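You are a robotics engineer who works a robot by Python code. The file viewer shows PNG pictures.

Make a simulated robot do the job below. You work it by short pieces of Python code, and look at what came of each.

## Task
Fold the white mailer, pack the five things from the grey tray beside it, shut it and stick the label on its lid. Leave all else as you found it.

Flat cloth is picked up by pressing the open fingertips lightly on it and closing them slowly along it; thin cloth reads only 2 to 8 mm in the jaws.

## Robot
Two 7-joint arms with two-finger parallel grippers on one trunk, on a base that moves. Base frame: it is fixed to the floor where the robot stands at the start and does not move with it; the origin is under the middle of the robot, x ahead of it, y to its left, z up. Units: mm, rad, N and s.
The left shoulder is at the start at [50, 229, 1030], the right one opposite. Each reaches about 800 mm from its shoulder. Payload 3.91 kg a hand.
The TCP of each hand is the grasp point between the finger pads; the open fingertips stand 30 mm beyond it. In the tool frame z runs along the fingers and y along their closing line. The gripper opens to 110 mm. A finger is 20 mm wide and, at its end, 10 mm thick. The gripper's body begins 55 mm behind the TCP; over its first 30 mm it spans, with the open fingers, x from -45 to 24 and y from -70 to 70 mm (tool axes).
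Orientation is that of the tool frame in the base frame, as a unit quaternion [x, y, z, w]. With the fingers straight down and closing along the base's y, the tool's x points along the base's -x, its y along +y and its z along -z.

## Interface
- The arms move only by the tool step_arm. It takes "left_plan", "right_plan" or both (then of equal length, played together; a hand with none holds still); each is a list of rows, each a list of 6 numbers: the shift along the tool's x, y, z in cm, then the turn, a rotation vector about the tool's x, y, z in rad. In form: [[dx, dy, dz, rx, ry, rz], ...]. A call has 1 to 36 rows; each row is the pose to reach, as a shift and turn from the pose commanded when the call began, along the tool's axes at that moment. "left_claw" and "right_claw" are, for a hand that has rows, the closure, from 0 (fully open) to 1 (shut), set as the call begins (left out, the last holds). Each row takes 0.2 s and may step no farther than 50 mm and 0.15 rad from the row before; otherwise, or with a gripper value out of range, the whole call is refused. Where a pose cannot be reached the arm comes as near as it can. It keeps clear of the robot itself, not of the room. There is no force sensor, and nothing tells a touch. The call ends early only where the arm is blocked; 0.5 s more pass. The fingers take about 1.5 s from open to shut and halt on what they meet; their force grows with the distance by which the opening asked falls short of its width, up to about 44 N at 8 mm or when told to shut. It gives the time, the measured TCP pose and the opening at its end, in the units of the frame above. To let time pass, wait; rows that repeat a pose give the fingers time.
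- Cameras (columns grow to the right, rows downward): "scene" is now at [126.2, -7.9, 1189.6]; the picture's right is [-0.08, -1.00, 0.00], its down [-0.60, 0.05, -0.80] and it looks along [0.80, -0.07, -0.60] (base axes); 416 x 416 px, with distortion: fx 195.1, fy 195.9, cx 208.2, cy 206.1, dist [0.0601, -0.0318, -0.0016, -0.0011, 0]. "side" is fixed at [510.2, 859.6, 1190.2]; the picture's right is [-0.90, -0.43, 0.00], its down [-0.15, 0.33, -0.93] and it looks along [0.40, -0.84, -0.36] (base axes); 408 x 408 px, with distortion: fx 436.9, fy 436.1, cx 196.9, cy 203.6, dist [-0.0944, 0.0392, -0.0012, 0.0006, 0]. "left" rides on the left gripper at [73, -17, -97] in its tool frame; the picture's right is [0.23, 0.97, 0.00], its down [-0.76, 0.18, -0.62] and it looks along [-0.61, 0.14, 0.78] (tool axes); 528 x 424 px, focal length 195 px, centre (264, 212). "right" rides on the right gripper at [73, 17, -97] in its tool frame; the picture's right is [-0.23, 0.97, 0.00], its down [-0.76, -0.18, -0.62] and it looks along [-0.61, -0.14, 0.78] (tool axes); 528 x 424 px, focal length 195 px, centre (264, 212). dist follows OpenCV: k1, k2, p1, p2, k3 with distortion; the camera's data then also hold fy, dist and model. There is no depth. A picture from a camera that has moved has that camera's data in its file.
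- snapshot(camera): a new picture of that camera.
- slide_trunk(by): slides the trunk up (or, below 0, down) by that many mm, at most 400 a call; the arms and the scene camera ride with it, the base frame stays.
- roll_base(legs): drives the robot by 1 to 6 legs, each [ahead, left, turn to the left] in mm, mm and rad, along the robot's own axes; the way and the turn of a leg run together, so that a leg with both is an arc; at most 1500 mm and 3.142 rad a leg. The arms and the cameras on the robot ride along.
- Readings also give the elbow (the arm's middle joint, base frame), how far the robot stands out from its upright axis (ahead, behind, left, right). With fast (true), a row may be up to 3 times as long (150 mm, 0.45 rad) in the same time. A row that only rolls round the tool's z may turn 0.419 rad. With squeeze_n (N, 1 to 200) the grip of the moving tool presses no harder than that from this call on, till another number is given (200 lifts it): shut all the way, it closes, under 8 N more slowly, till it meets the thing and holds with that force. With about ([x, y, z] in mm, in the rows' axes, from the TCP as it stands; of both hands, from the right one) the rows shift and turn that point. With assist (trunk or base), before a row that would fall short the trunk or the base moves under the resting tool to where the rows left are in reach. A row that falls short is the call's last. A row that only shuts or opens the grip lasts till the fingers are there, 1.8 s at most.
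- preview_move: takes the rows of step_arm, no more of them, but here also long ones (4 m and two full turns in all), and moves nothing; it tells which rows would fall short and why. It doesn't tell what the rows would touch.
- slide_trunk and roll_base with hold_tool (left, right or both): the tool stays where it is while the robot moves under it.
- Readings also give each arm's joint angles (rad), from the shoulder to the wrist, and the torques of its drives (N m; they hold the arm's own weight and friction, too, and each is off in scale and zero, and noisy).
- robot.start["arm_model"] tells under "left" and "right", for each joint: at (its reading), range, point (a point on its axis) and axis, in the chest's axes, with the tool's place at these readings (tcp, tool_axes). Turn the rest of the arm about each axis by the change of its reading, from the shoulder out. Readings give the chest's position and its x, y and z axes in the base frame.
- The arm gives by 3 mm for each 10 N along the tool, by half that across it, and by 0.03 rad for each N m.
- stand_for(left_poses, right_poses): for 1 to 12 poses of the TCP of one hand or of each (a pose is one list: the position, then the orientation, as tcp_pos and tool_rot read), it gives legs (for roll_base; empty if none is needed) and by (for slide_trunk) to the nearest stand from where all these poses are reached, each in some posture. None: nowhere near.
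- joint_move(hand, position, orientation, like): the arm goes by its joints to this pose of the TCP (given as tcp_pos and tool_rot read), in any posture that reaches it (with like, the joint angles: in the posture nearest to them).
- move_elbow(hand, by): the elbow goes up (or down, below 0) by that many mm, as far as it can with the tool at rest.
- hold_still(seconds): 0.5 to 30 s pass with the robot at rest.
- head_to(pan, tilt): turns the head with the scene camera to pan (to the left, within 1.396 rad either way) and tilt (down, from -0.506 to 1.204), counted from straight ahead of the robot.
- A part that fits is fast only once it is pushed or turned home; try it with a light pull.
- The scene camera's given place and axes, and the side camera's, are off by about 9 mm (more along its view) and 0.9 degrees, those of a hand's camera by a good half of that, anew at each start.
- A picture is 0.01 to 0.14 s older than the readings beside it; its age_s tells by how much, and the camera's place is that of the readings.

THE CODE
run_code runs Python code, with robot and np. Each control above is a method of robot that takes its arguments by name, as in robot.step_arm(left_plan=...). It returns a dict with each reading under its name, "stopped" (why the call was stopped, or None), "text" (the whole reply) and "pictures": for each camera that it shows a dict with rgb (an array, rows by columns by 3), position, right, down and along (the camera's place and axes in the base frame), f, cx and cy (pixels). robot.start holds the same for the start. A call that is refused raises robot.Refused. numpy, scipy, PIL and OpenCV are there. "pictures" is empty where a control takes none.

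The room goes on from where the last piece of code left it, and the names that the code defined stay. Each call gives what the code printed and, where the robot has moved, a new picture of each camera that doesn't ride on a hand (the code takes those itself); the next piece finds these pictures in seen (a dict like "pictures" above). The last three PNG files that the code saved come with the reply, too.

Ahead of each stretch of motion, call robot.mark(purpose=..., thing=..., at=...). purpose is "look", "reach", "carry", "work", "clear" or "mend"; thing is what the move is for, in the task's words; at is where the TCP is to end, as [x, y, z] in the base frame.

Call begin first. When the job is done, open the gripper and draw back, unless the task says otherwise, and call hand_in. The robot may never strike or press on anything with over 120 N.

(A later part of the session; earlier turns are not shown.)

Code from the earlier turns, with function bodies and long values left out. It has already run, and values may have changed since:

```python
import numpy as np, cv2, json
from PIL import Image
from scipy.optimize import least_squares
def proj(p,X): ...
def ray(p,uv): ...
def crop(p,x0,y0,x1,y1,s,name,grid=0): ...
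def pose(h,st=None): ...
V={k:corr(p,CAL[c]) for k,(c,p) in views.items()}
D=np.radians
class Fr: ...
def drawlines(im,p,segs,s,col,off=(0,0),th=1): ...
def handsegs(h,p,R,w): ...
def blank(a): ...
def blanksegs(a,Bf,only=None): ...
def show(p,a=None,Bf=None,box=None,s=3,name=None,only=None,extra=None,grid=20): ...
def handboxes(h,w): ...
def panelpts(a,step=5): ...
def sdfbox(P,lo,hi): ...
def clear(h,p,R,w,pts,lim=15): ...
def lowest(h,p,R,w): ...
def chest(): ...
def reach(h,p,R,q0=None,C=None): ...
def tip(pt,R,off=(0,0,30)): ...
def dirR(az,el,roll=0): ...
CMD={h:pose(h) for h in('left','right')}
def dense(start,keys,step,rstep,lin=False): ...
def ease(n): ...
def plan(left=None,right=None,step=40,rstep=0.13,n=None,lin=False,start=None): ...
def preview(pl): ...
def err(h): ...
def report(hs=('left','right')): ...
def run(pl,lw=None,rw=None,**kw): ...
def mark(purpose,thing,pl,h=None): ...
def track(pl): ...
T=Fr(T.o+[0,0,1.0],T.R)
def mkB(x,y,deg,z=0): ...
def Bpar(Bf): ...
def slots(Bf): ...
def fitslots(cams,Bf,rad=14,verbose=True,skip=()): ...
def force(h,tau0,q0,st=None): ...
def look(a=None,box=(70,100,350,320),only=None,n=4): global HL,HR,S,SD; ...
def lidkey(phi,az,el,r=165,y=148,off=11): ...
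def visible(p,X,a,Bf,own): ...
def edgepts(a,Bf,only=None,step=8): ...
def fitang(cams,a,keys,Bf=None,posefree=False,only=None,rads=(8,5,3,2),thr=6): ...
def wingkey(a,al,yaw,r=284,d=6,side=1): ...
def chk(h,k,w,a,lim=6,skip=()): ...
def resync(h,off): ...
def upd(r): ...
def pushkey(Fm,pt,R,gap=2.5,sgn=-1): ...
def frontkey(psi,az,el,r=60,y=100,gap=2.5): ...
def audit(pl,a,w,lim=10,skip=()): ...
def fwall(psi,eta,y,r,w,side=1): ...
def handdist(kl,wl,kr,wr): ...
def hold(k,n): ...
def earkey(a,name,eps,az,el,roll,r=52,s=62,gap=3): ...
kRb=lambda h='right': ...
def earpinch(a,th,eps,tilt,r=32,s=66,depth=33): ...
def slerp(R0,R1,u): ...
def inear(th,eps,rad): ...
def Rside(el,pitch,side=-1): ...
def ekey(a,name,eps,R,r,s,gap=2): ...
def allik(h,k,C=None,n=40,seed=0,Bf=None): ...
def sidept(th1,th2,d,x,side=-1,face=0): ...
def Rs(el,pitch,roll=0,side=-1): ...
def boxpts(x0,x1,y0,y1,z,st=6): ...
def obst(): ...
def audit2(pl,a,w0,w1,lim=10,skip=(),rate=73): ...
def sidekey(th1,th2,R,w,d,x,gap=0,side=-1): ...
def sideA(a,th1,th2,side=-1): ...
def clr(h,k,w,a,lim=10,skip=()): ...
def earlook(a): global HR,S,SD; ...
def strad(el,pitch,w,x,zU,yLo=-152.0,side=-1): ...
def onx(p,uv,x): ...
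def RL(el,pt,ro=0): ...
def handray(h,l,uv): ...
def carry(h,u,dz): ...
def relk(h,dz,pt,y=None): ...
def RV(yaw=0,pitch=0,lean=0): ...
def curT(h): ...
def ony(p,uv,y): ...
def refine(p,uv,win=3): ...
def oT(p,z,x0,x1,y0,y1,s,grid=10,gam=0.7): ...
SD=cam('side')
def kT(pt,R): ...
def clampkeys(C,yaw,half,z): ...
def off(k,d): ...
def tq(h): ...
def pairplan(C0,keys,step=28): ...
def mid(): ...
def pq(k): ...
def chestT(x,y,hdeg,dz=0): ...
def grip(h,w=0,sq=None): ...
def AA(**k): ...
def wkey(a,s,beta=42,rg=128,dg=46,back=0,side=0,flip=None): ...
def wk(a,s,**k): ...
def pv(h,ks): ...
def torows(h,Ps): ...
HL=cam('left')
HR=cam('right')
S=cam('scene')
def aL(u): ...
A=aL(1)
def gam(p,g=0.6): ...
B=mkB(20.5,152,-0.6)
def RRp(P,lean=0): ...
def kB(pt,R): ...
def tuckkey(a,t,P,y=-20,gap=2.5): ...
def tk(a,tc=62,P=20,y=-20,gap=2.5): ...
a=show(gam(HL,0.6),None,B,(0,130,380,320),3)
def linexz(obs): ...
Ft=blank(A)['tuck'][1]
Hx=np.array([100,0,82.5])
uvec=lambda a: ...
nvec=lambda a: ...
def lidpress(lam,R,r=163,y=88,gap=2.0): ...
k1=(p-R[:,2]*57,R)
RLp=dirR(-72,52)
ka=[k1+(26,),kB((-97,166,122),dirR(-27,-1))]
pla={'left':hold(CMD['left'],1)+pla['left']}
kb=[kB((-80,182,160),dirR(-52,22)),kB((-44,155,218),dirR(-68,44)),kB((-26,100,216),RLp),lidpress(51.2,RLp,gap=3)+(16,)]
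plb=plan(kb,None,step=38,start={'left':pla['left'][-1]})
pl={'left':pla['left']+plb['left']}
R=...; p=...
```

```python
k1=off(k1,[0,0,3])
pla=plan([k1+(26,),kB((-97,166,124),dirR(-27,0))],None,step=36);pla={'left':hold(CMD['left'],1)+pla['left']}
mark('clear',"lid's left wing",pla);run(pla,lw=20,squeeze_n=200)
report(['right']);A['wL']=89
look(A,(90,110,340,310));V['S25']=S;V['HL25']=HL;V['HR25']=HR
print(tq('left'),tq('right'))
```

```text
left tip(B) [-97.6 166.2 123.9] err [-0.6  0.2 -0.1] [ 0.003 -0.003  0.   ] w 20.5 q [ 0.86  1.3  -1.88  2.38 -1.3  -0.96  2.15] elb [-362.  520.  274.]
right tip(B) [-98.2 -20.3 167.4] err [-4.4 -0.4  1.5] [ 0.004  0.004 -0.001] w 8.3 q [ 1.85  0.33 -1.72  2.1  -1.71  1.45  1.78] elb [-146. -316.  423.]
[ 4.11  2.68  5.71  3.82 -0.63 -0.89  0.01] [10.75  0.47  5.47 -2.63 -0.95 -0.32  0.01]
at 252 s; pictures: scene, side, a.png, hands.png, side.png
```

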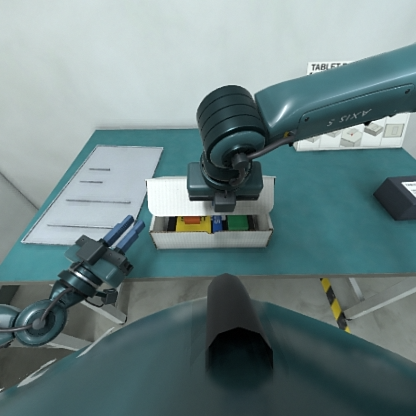

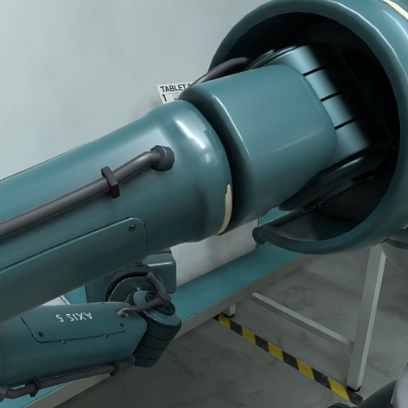

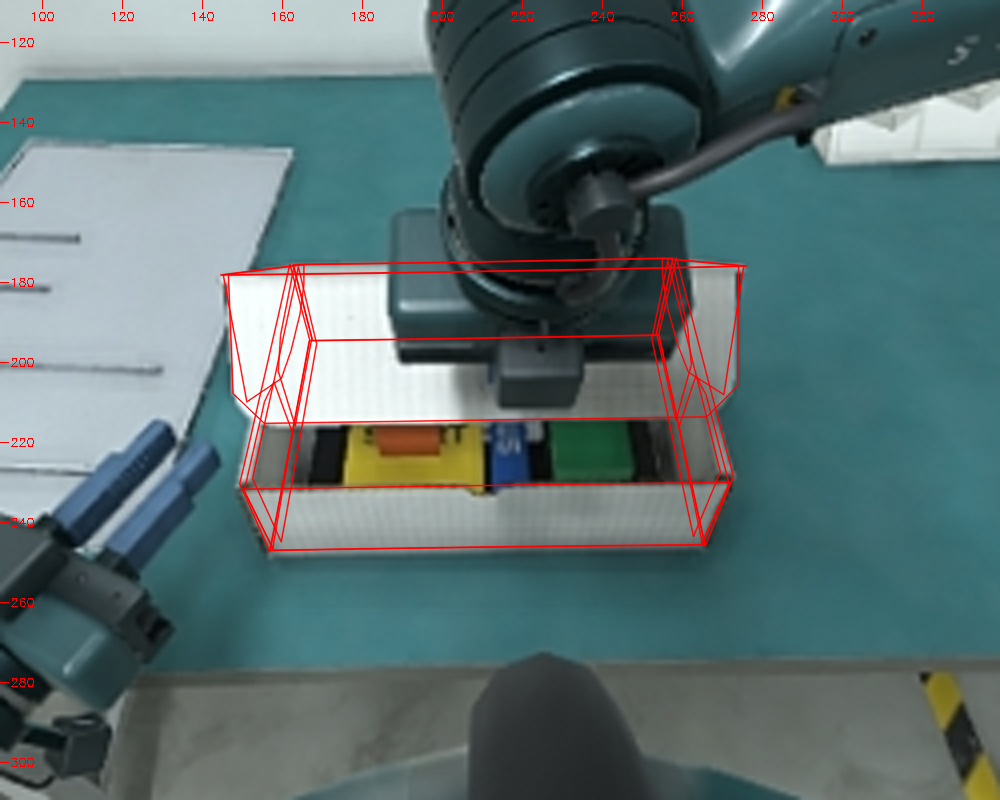

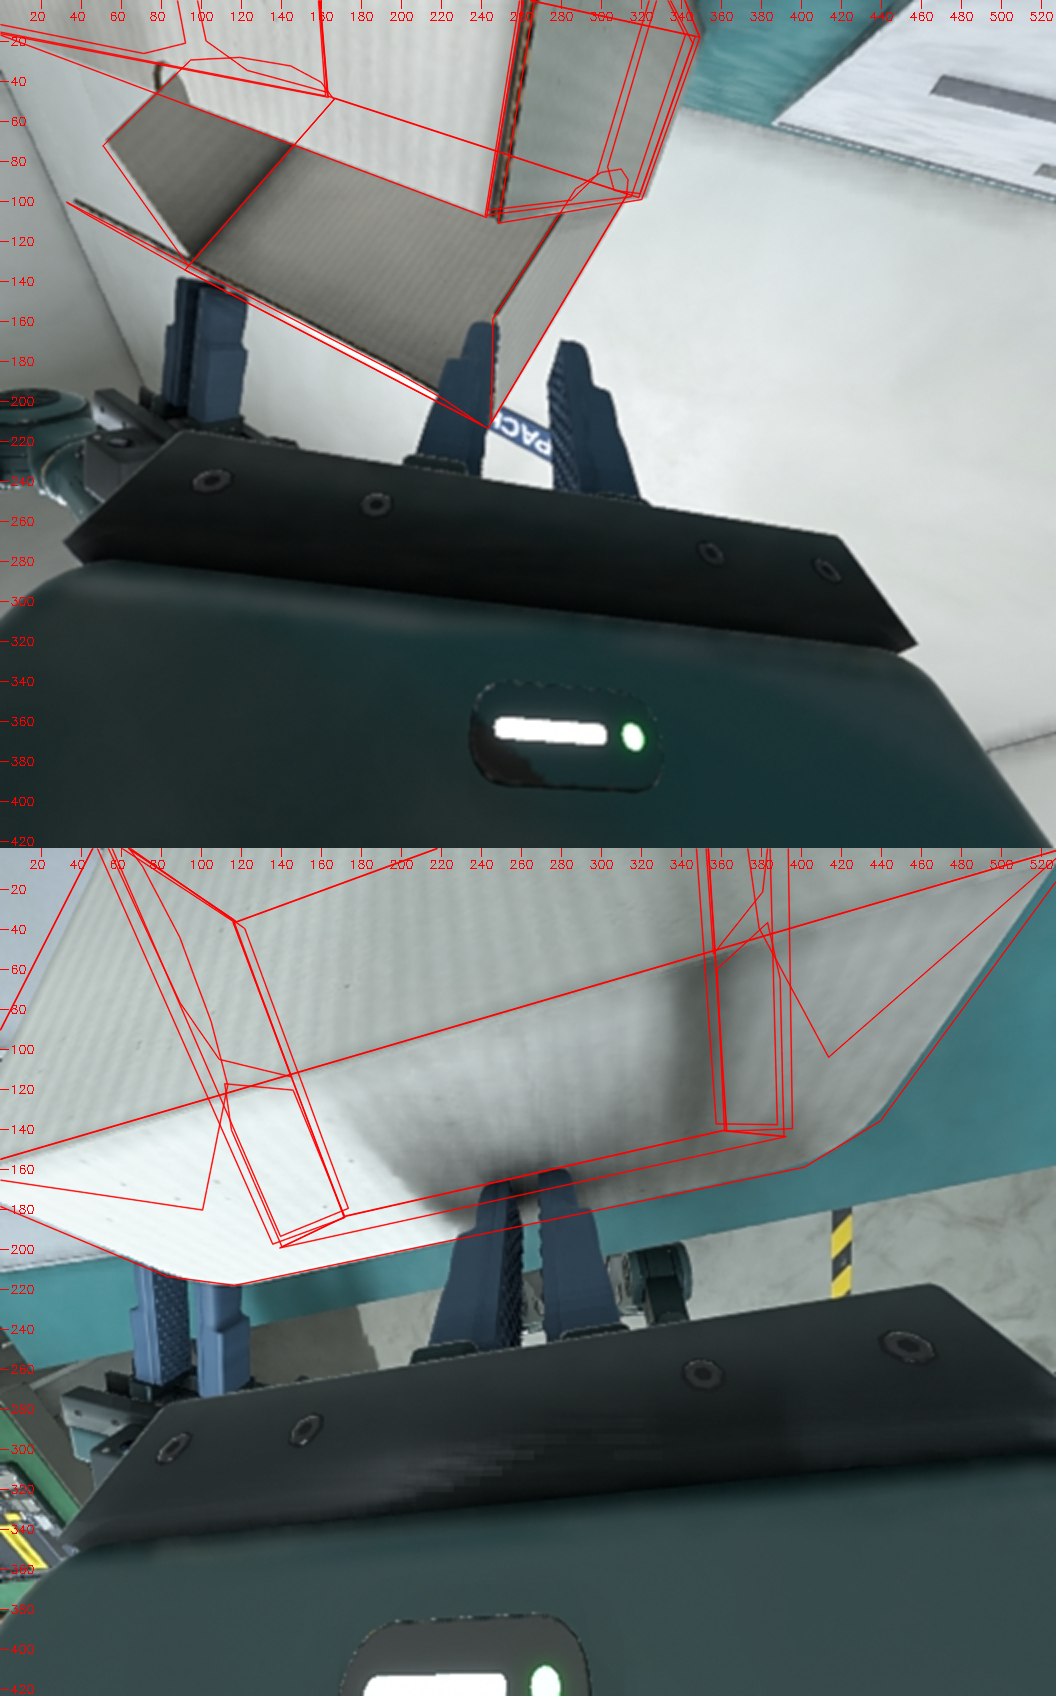

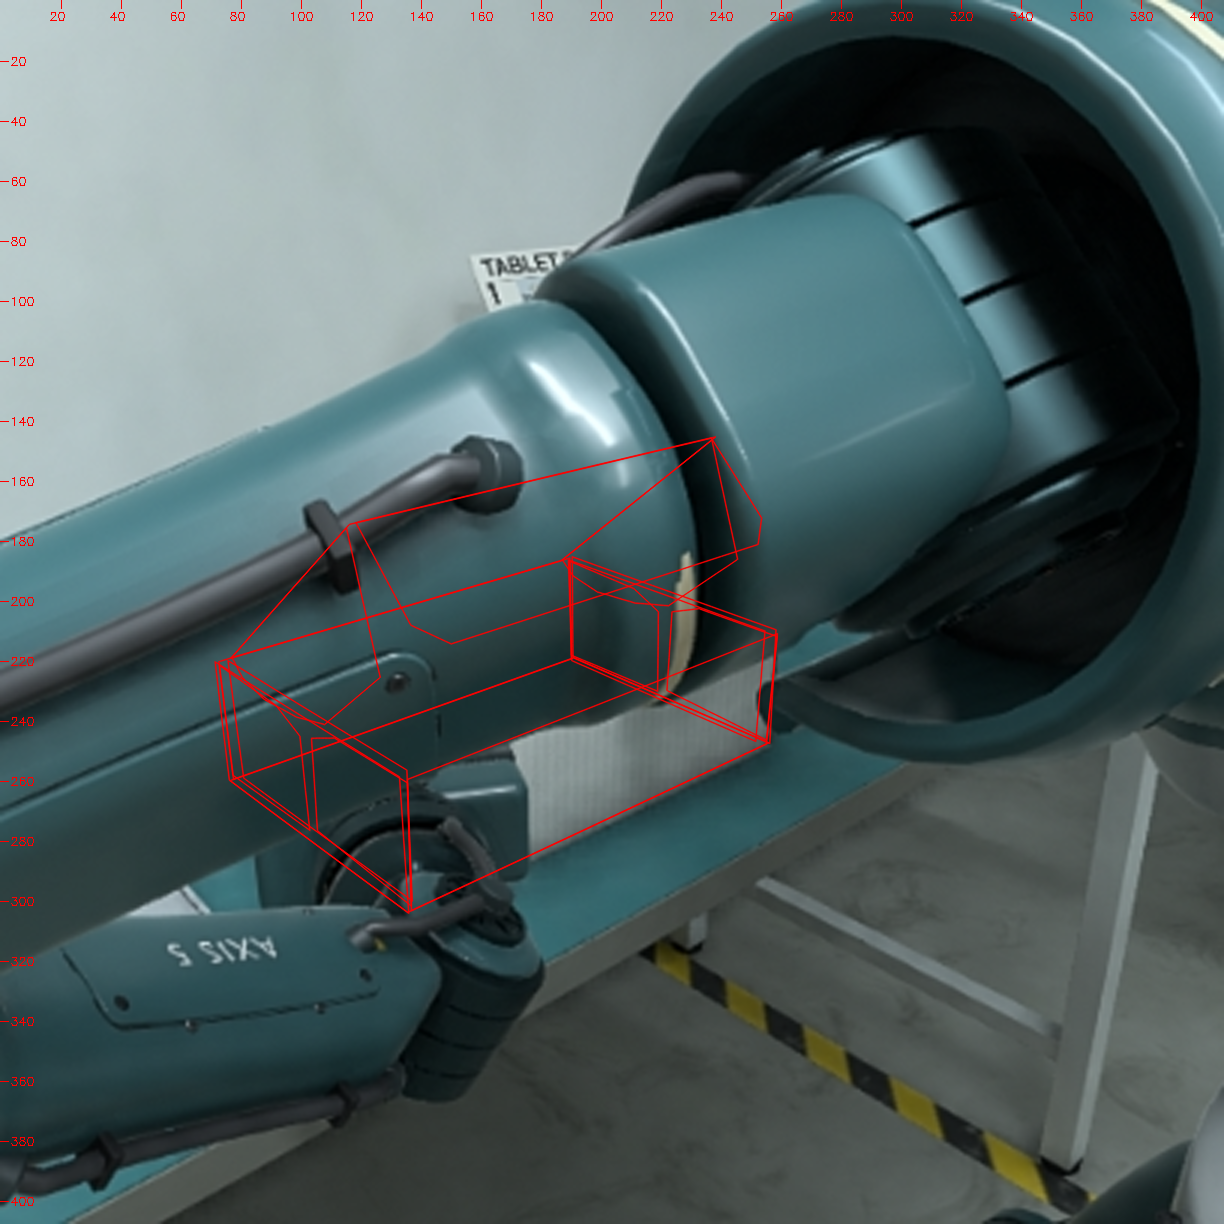

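```python
p,R=pose('right');fe=B.l(p+30*R[:,2]+10*R[:,0])
cpt=lambda lam,tau,t:Hx+193*uvec(lam)+t*uvec(lam+tau)+3*nvec(lam+tau)
sol=least_squares(lambda x:(cpt(51.7,x[0],x[1])-fe)[[0,2]],[83,49]).x;print(fe,sol);t_c=sol[1];tau0=sol[0]
R20=RRp(20)
def rk(lam,tau,lag=(4.3,0,-1.3),t=None): return kB(cpt(lam,tau,t or t_c)+np.array([0,-20,0])+np.array(lag)-10*R20[:,0],R20)
print(np.round(rk(51.7,tau0)[0]-CMD['right'][0],1))
kb=[kB((-80,182,162),dirR(-52,22)),kB((-44,155,226),dirR(-68,44)),kB((-24,100,224),RLp),lidpress(51.7,RLp,gap=4)+(18,)]
plb=plan(kb,None,step=38)
seq=[(53,86),(54.5,90),(56,94),(57.7,98),(59.3,101.5),(60.5,103.5),(61.2,104.5)]
pl={'left':plb['left']+[lidpress(l,RLp,gap=0.5) for l,t in seq],'right':hold(CMD['right'],len(plb['left']))+[rk(l,t) for l,t in seq]}
preview(pl);print(min(handdist(a,0,b,8)[0] for a,b in zip(pl['left'],pl['right'])))
audit2({'left':plb['left']},A,20,0,lim=8,skip=('tablet',))
mark('work','lid',pl);run(pl,lw=0)
A['lid']=61.9;A['tuck']=104
look(A,(90,110,340,310));V['S26']=S;V['HL26']=HL;V['HR26']=HR
print(tq('left'),tq('right'))
```

```text
[-88.801 -20.32  170.758] [81.853 48.669]
[-0.2  0.1  0.2]
preview 20 rows: every row is in reach
65.3
left 12 [-13.  84. 193.] w0 [(3.0, 'lid', 'f-'), (6.5, 'lid', 'f-')] ik 0.001 elbow [-204.  611.  343.]
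left tip(B) [-31.3  82.  169.3] err [-0.8 -1.6  1.6] [ 0.    -0.005  0.002] w 0.2 q [ 1.87  0.91 -1.94  2.01 -1.27  0.74  2.84] elb [-237.  457.  395.]
right tip(B) [-92.3 -20.5 123.6] err [-3.1 -0.7 -0.7] [0.006 0.002 0.002] w 8.3 q [ 1.77  0.32 -1.79  2.09 -1.82  1.4   1.8 ] elb [-140. -311.  399.]
[ 7.92 -1.47  8.17 -0.98  0.16 -0.3   0.  ] [11.32  1.95  5.48 -2.37 -1.14  0.23  0.03]
at 257 s; pictures: scene, side, a.png, hands.png, side.png
```

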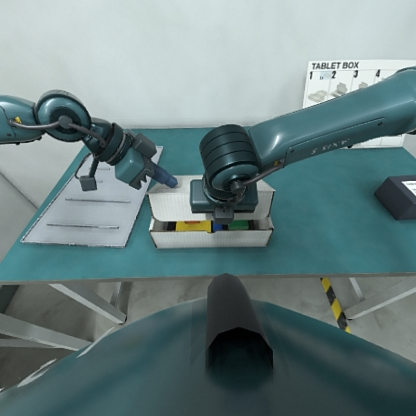

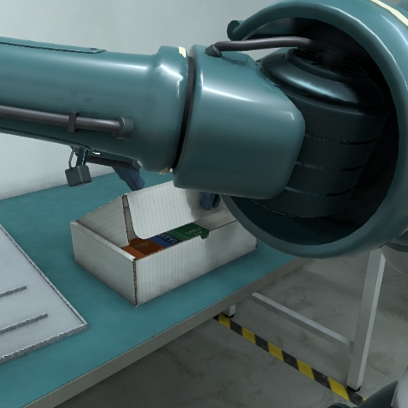

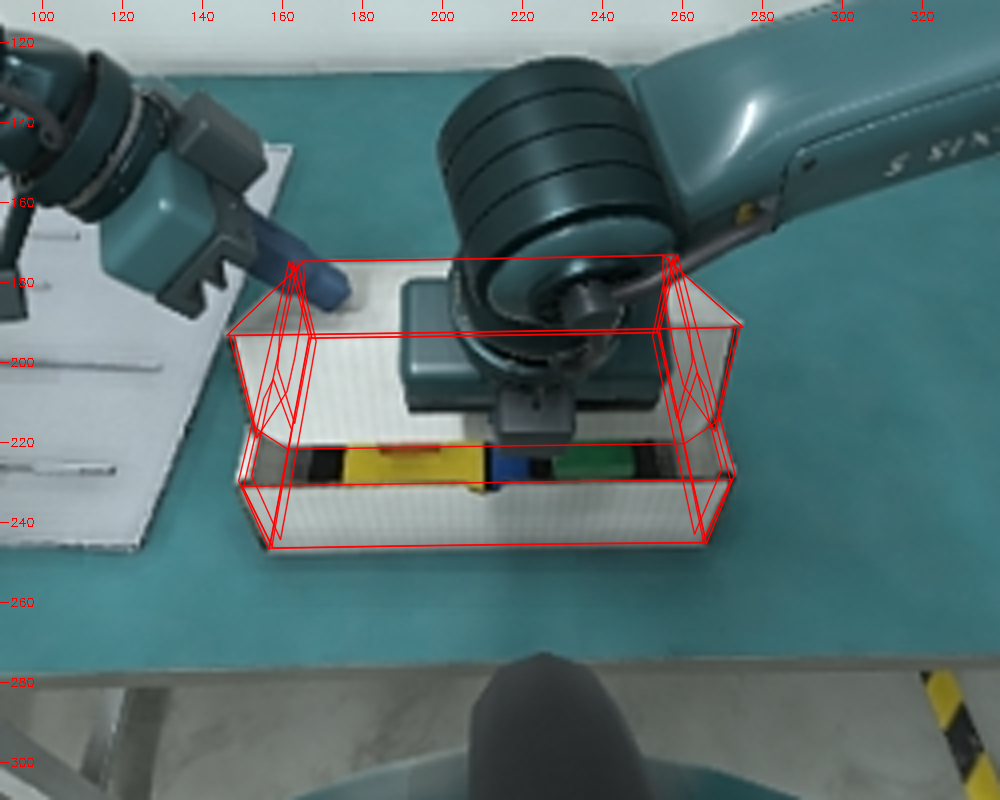

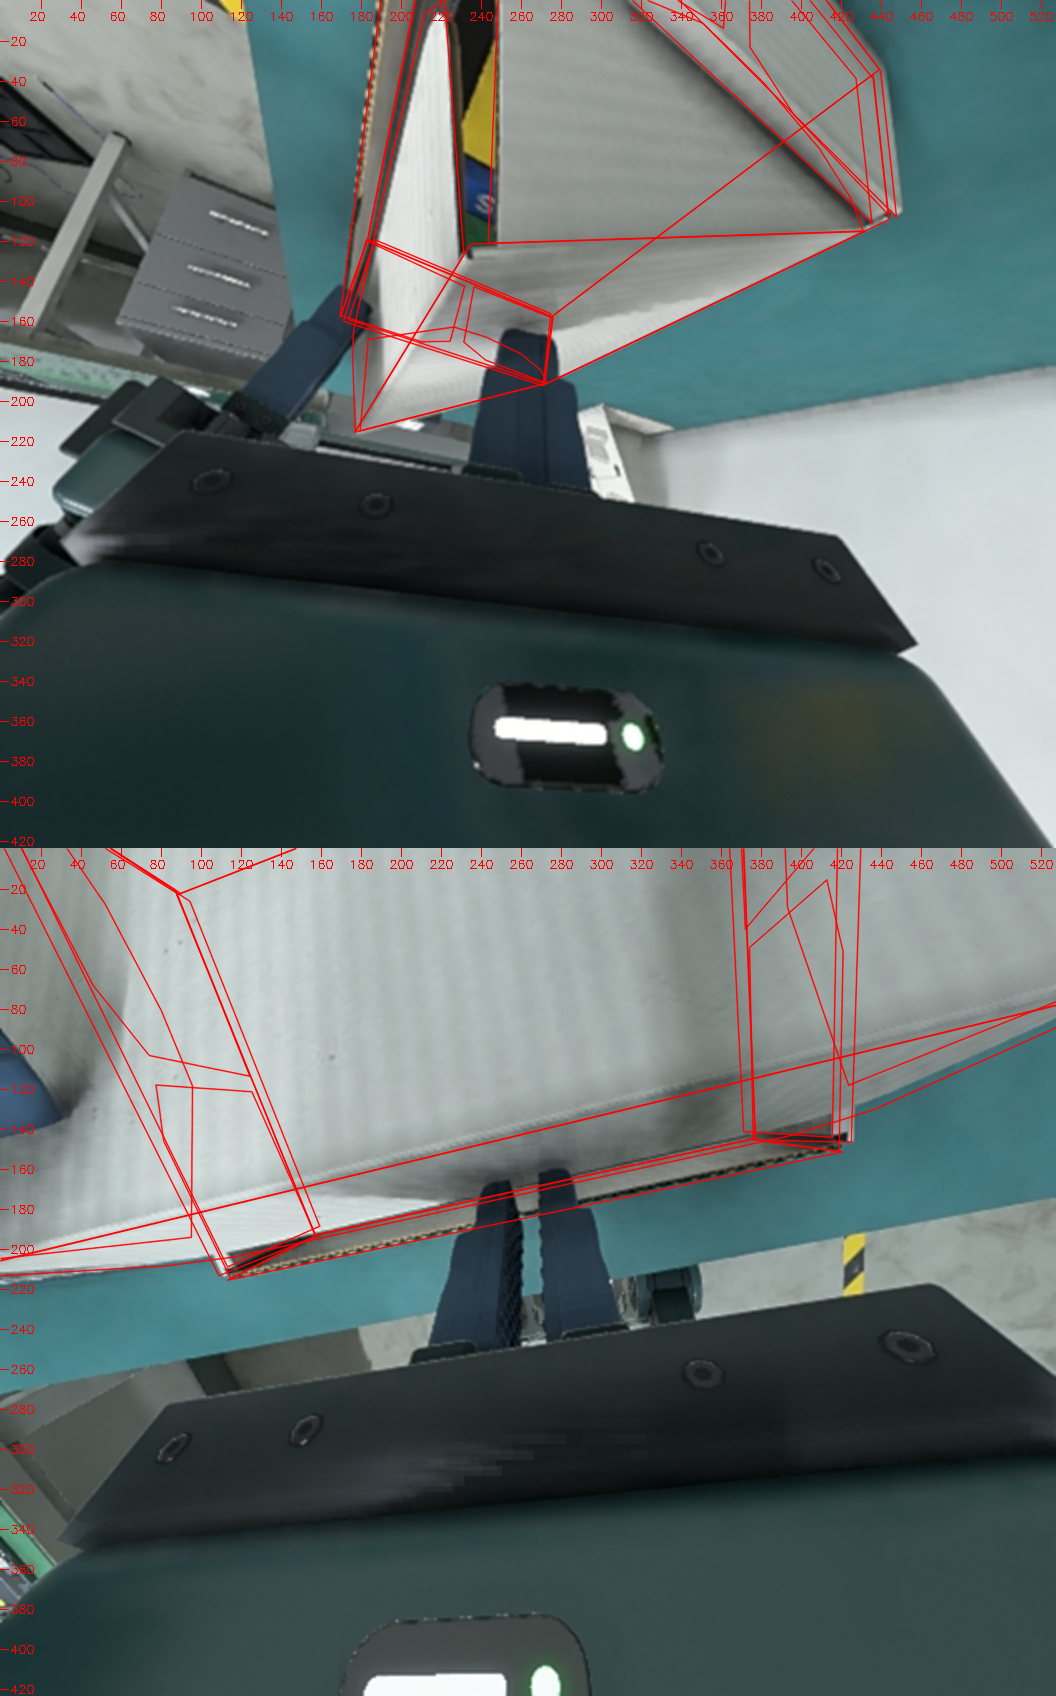

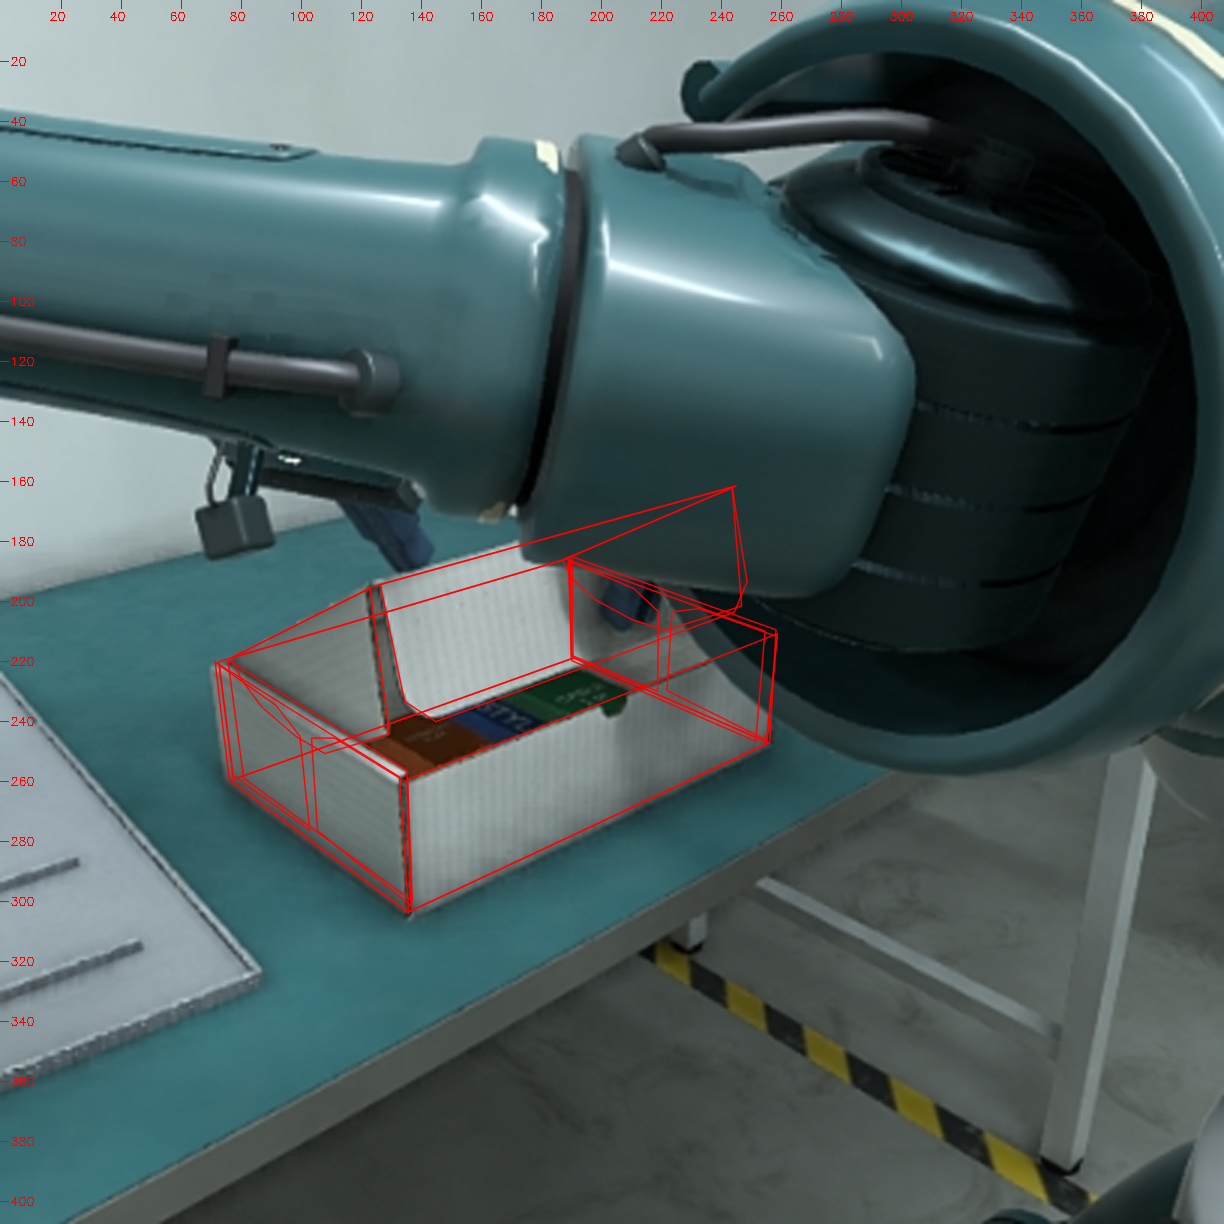

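```python
seq=[(63,104.3),(65.5,104),(68,103.5),(70,103),(71,102.5)]
pl={'left':[lidpress(l,RLp,gap=0) for l,t in seq],'right':[rk(l,t,lag=(3.5,0,-0.3)) for l,t in seq]}
preview(pl);mark('work',"lid's tuck flap",pl);run(pl)
A['lid']=71.2;A['tuck']=103
look(A,(90,110,340,310));V['S27']=S;V['HL27']=HL;V['HR27']=HR
print(tq('left'),tq('right'))
```

```text
preview 5 rows: every row is in reach
left tip(B) [-42.2  81.8 142.1] err [-0.2 -1.8  0.3] [ 0.    -0.005  0.002] w 0.2 q [ 1.84  0.92 -1.98  2.05 -1.35  0.68  2.88] elb [-237.  463.  387.]
right tip(B) [-99.9 -18.6  91.9] err [-2.9  1.3 -1.7] [ 0.004  0.004 -0.001] w 8.3 q [ 1.71  0.3  -1.84  2.1  -1.91  1.38  1.86] elb [-135. -310.  379.]
[ 8.9  -1.35  7.74  0.31  0.16 -0.34  0.1 ] [11.1   0.66  5.55 -1.68 -1.07  0.29  0.06]
at 259 s; pictures: scene, side, a.png, hands.png, side.png
```

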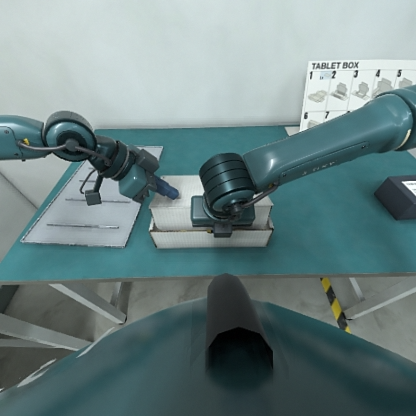

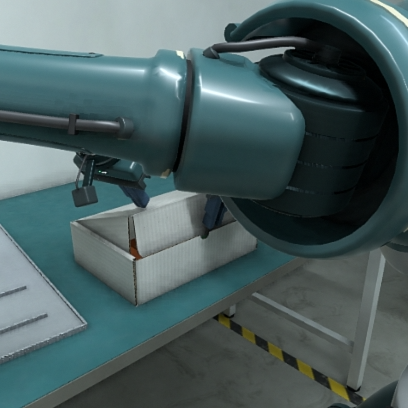

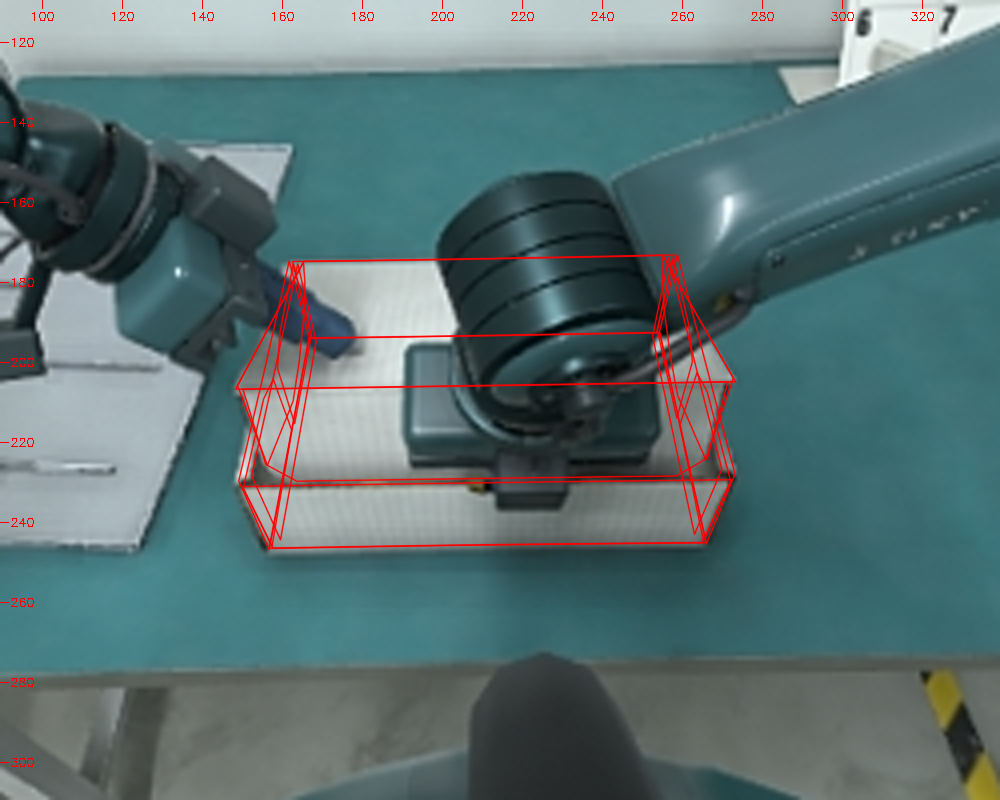

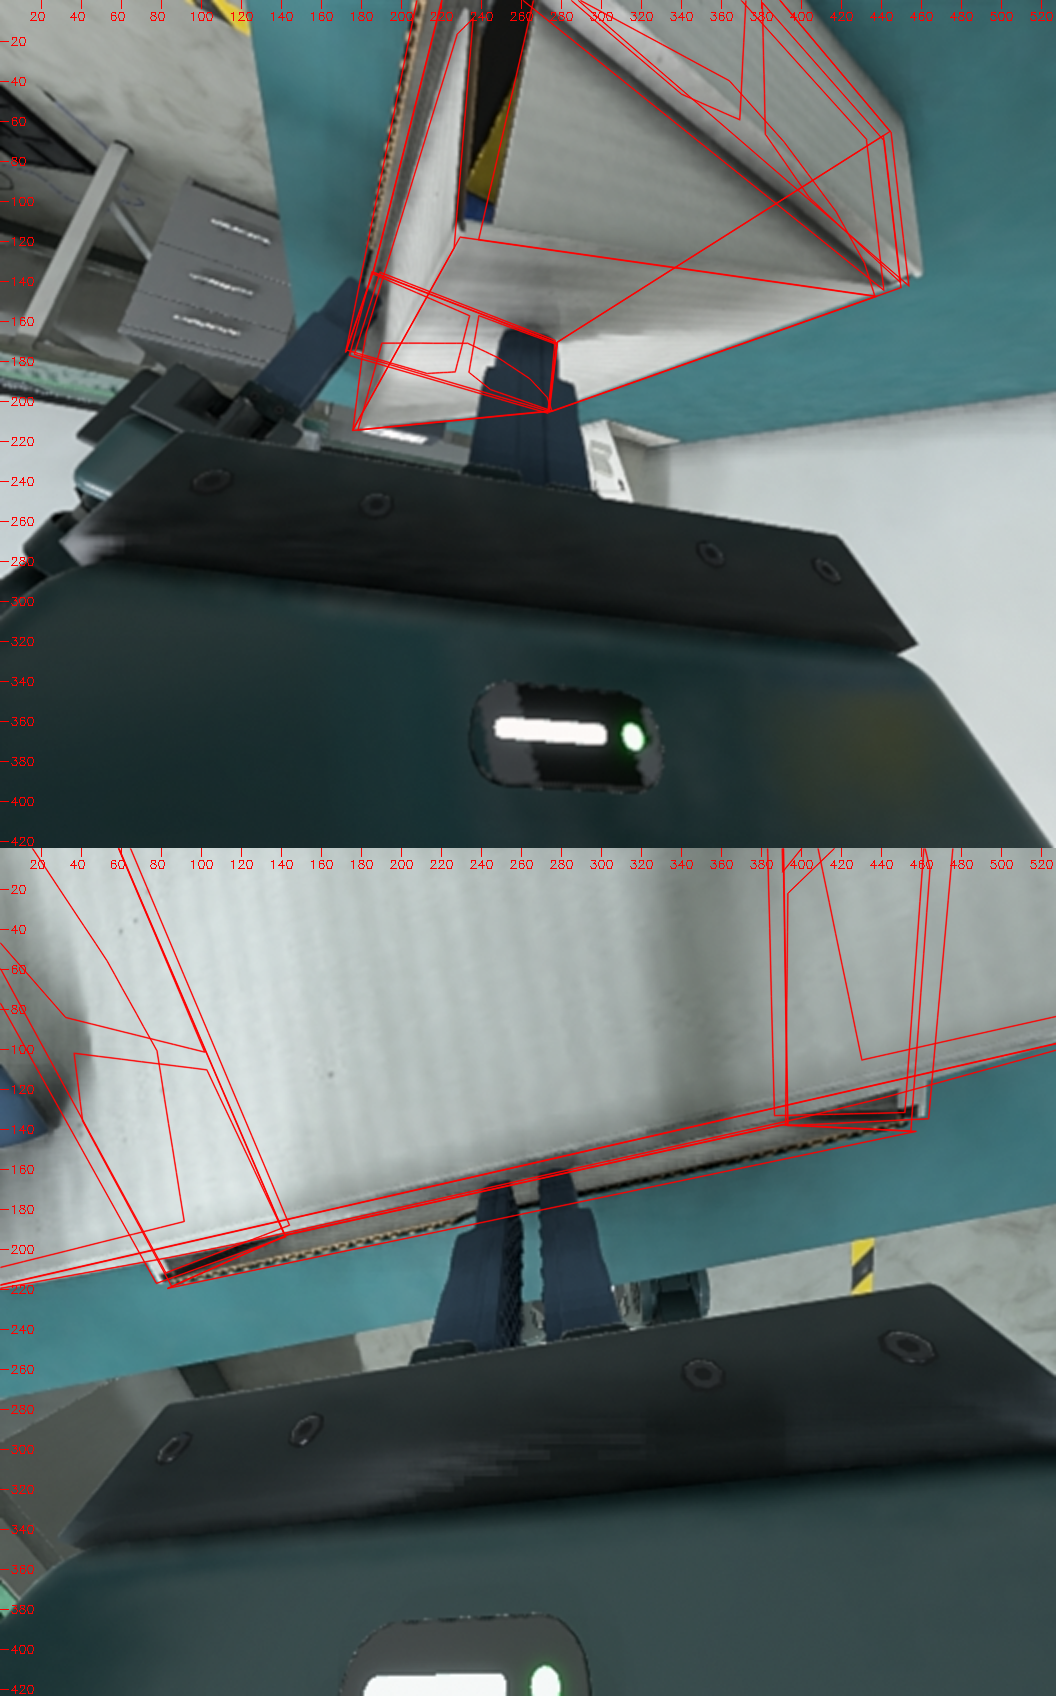

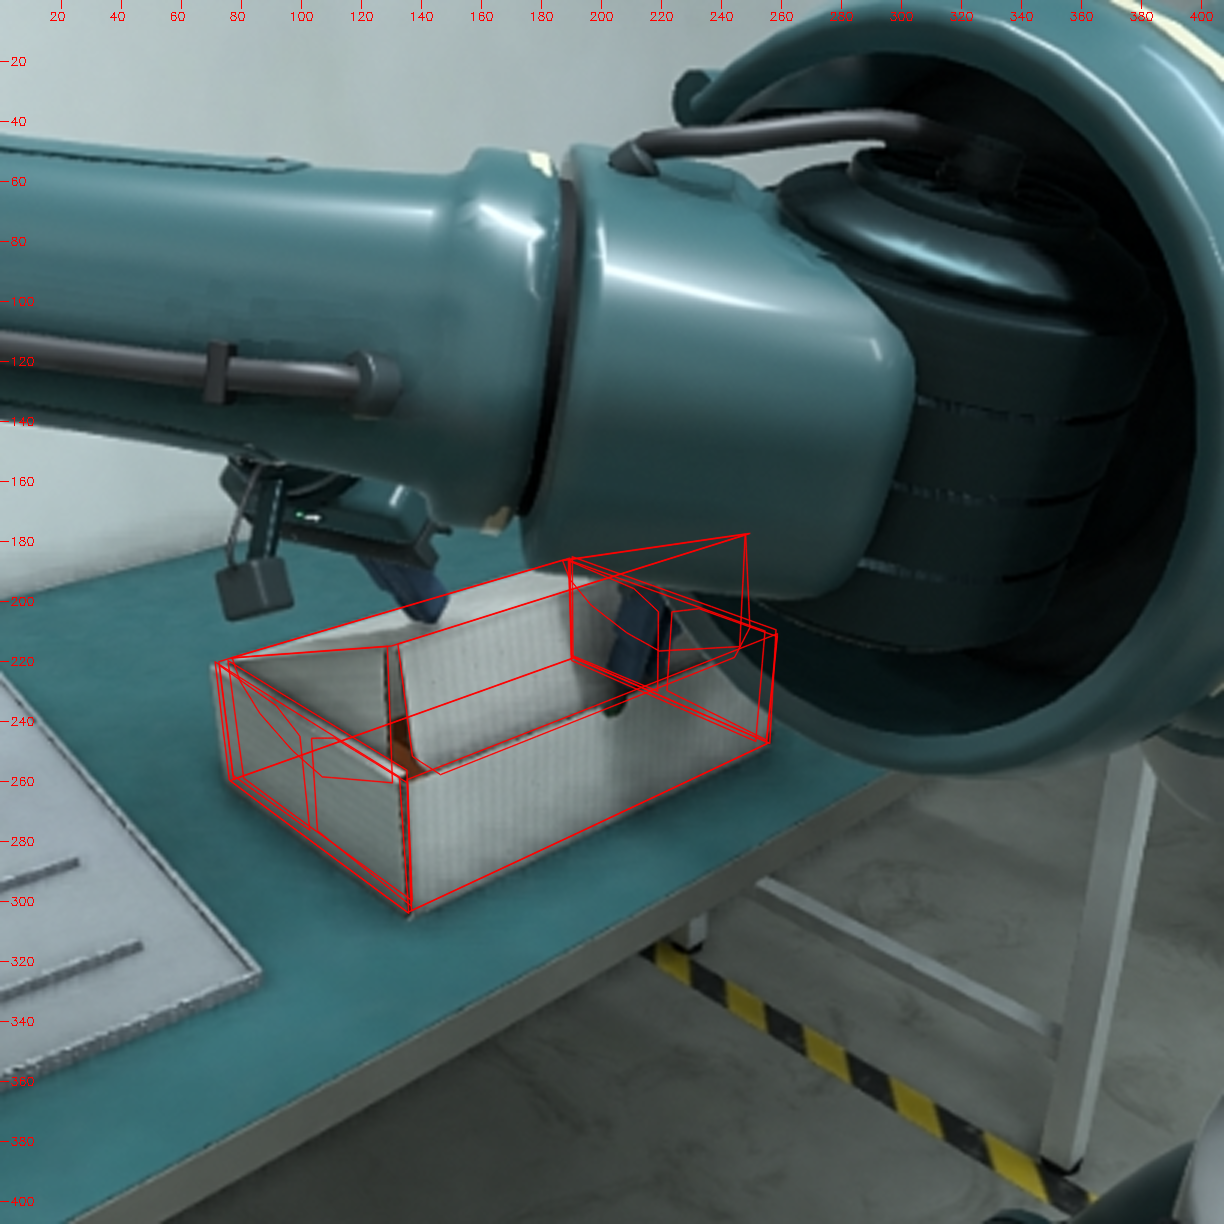

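```python
r0=CMD['right']
pr=[off(r0,[-9,0,1.5]),off(r0,[-19,0,4])]
pr+=plan(None,[kB((-128,-45,120),RRp(20)),kB((-125,-110,150),RRp(20))],n=6,start={'right':pr[-1]})['right']
pl={'left':[lidpress(l,RLp,gap=0) for l in(71.3,72,75,79.5,84,87.5,89.5,90.3)],'right':pr}
preview(pl);mark('work','lid',pl);run(pl)
A['lid']=90.7;A['tuck']=88
look(A,(90,110,340,310));V['S28']=S;V['HL28']=HL;V['HR28']=HR;V['SD28']=SD
print(tq('left'),tq('right'))
```

```text
preview 8 rows: every row is in reach
left tip(B) [-70.   76.9  88.1] err [ 0.1 -0.6  0.4] [0.002 0.003 0.001] w 0.2 q [ 2.    0.78 -2.4   2.12 -1.45  0.33  3.01] elb [-220.  434.  427.]
right tip(B) [-127.  -110.7  148.4] err [-2.1 -0.8 -1.6] [ 0.004 -0.003 -0.003] w 8.3 q [ 1.85  0.65 -1.79  2.39 -1.8   1.43  1.76] elb [-184. -406.  409.]
[ 8.68 -1.58  8.01 -0.84  0.05 -0.71  0.  ] [ 9.7  -0.46  5.22 -1.42 -0.26  0.13 -0.01]
at 261 s; pictures: scene, side, a.png, hands.png, side.png
```

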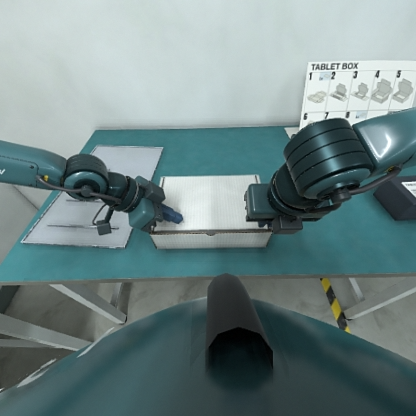

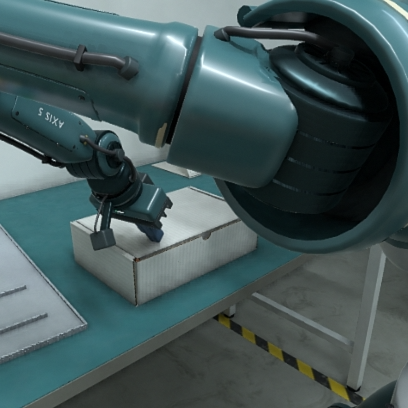

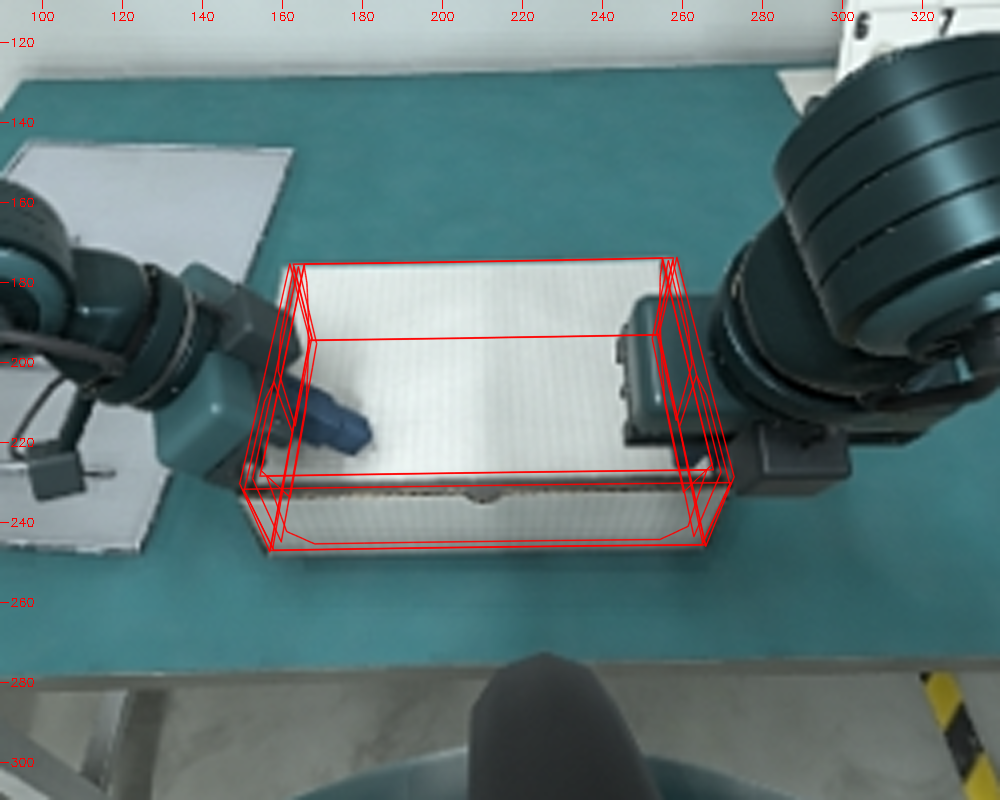

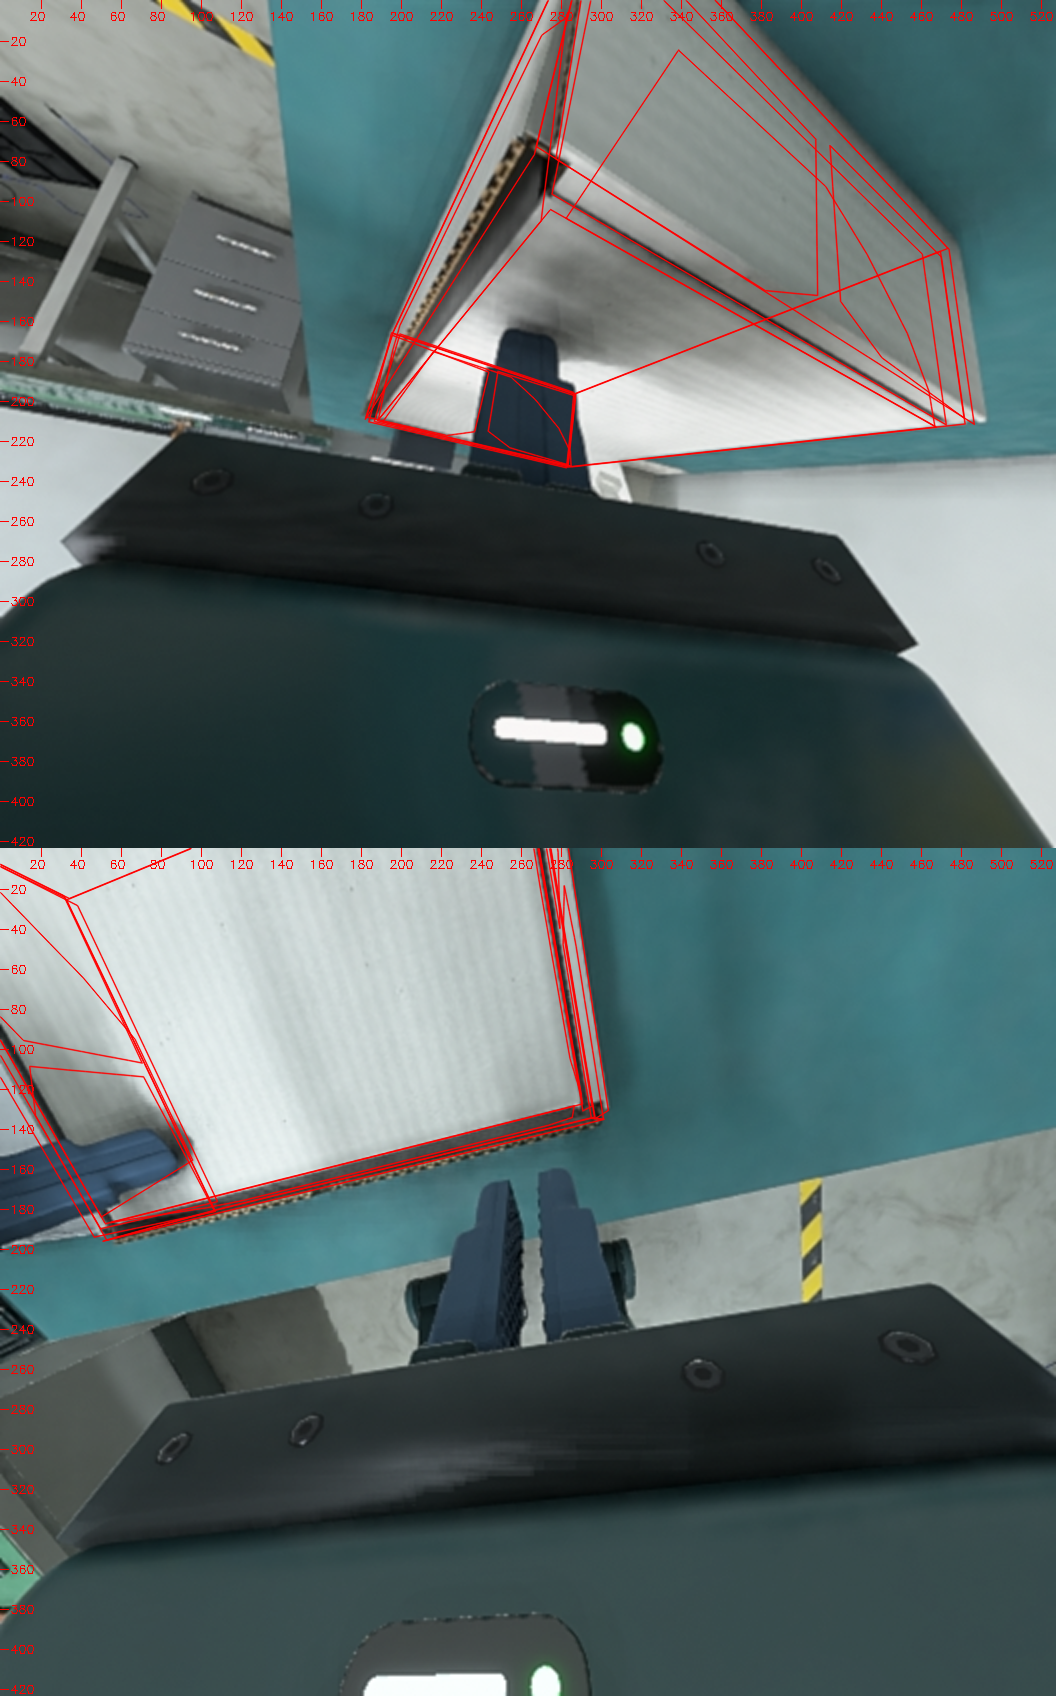

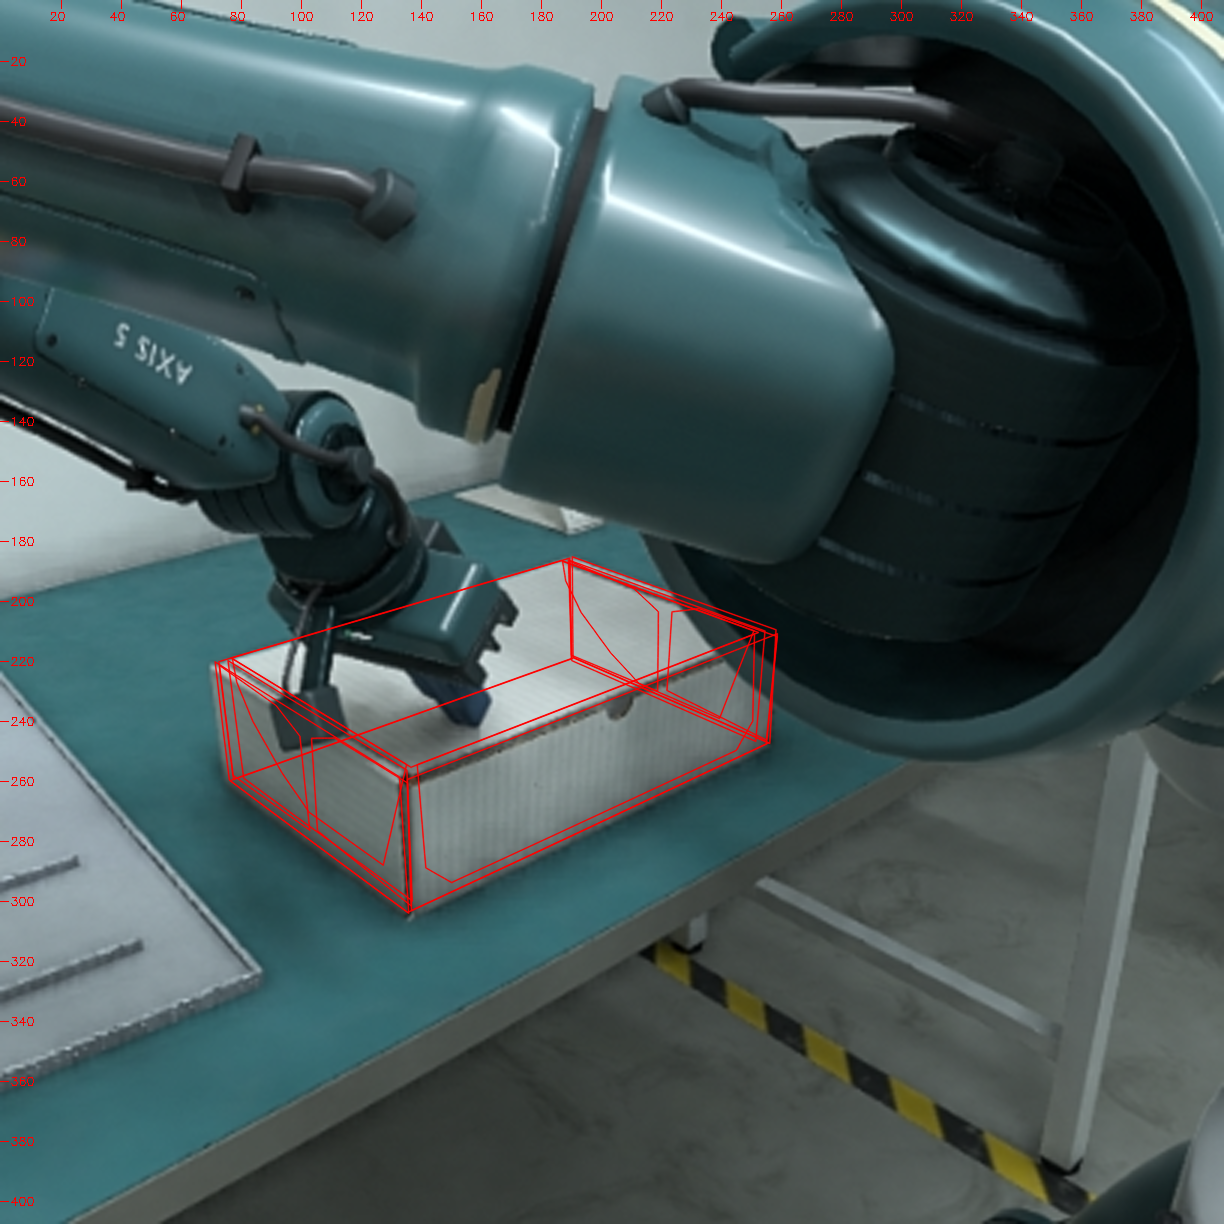

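```python
a=show(HL,None,B,(170,40,500,250),3.5);Image.fromarray(a).save('b.png')
a=show(gam(V['HR20'],0.7),None,B,(0,160,190,300),6,grid=10);Image.fromarray(a).save('a.png')
ims=[]
for k in ['S0','S1','S2','S18','D0','HR1']:
    p=V[k];uv=proj(p,T.w(np.array([30,-440,60.])))[0];print(k,uv.round(),T.l(p['position']).round())
    x,y=int(uv[0]),int(uv[1]);H_,W_=p['rgb'].shape[:2];x=int(np.clip(x,40,W_-40));y=int(np.clip(y,32,H_-32))
    ims.append(crop(gam(p,0.7),x-40,y-32,x+40,y+32,6,None,10))
Image.fromarray(np.vstack([np.hstack(ims[:3]),np.hstack(ims[3:])])).save('c.png')
```

```text
S0 [305. 179.] [-618. -304.  400.]
S1 [358. 185.] [-400.    2.  480.]
S2 [355. 180.] [-422.    1.  479.]
S18 [304. 139.] [-323.  260.  482.]
D0 [328. 165.] [-577.  632.  404.]
HR1 [150. 215.] [-188. -117.  411.]
at 261 s; pictures: b.png, a.png, c.png
```

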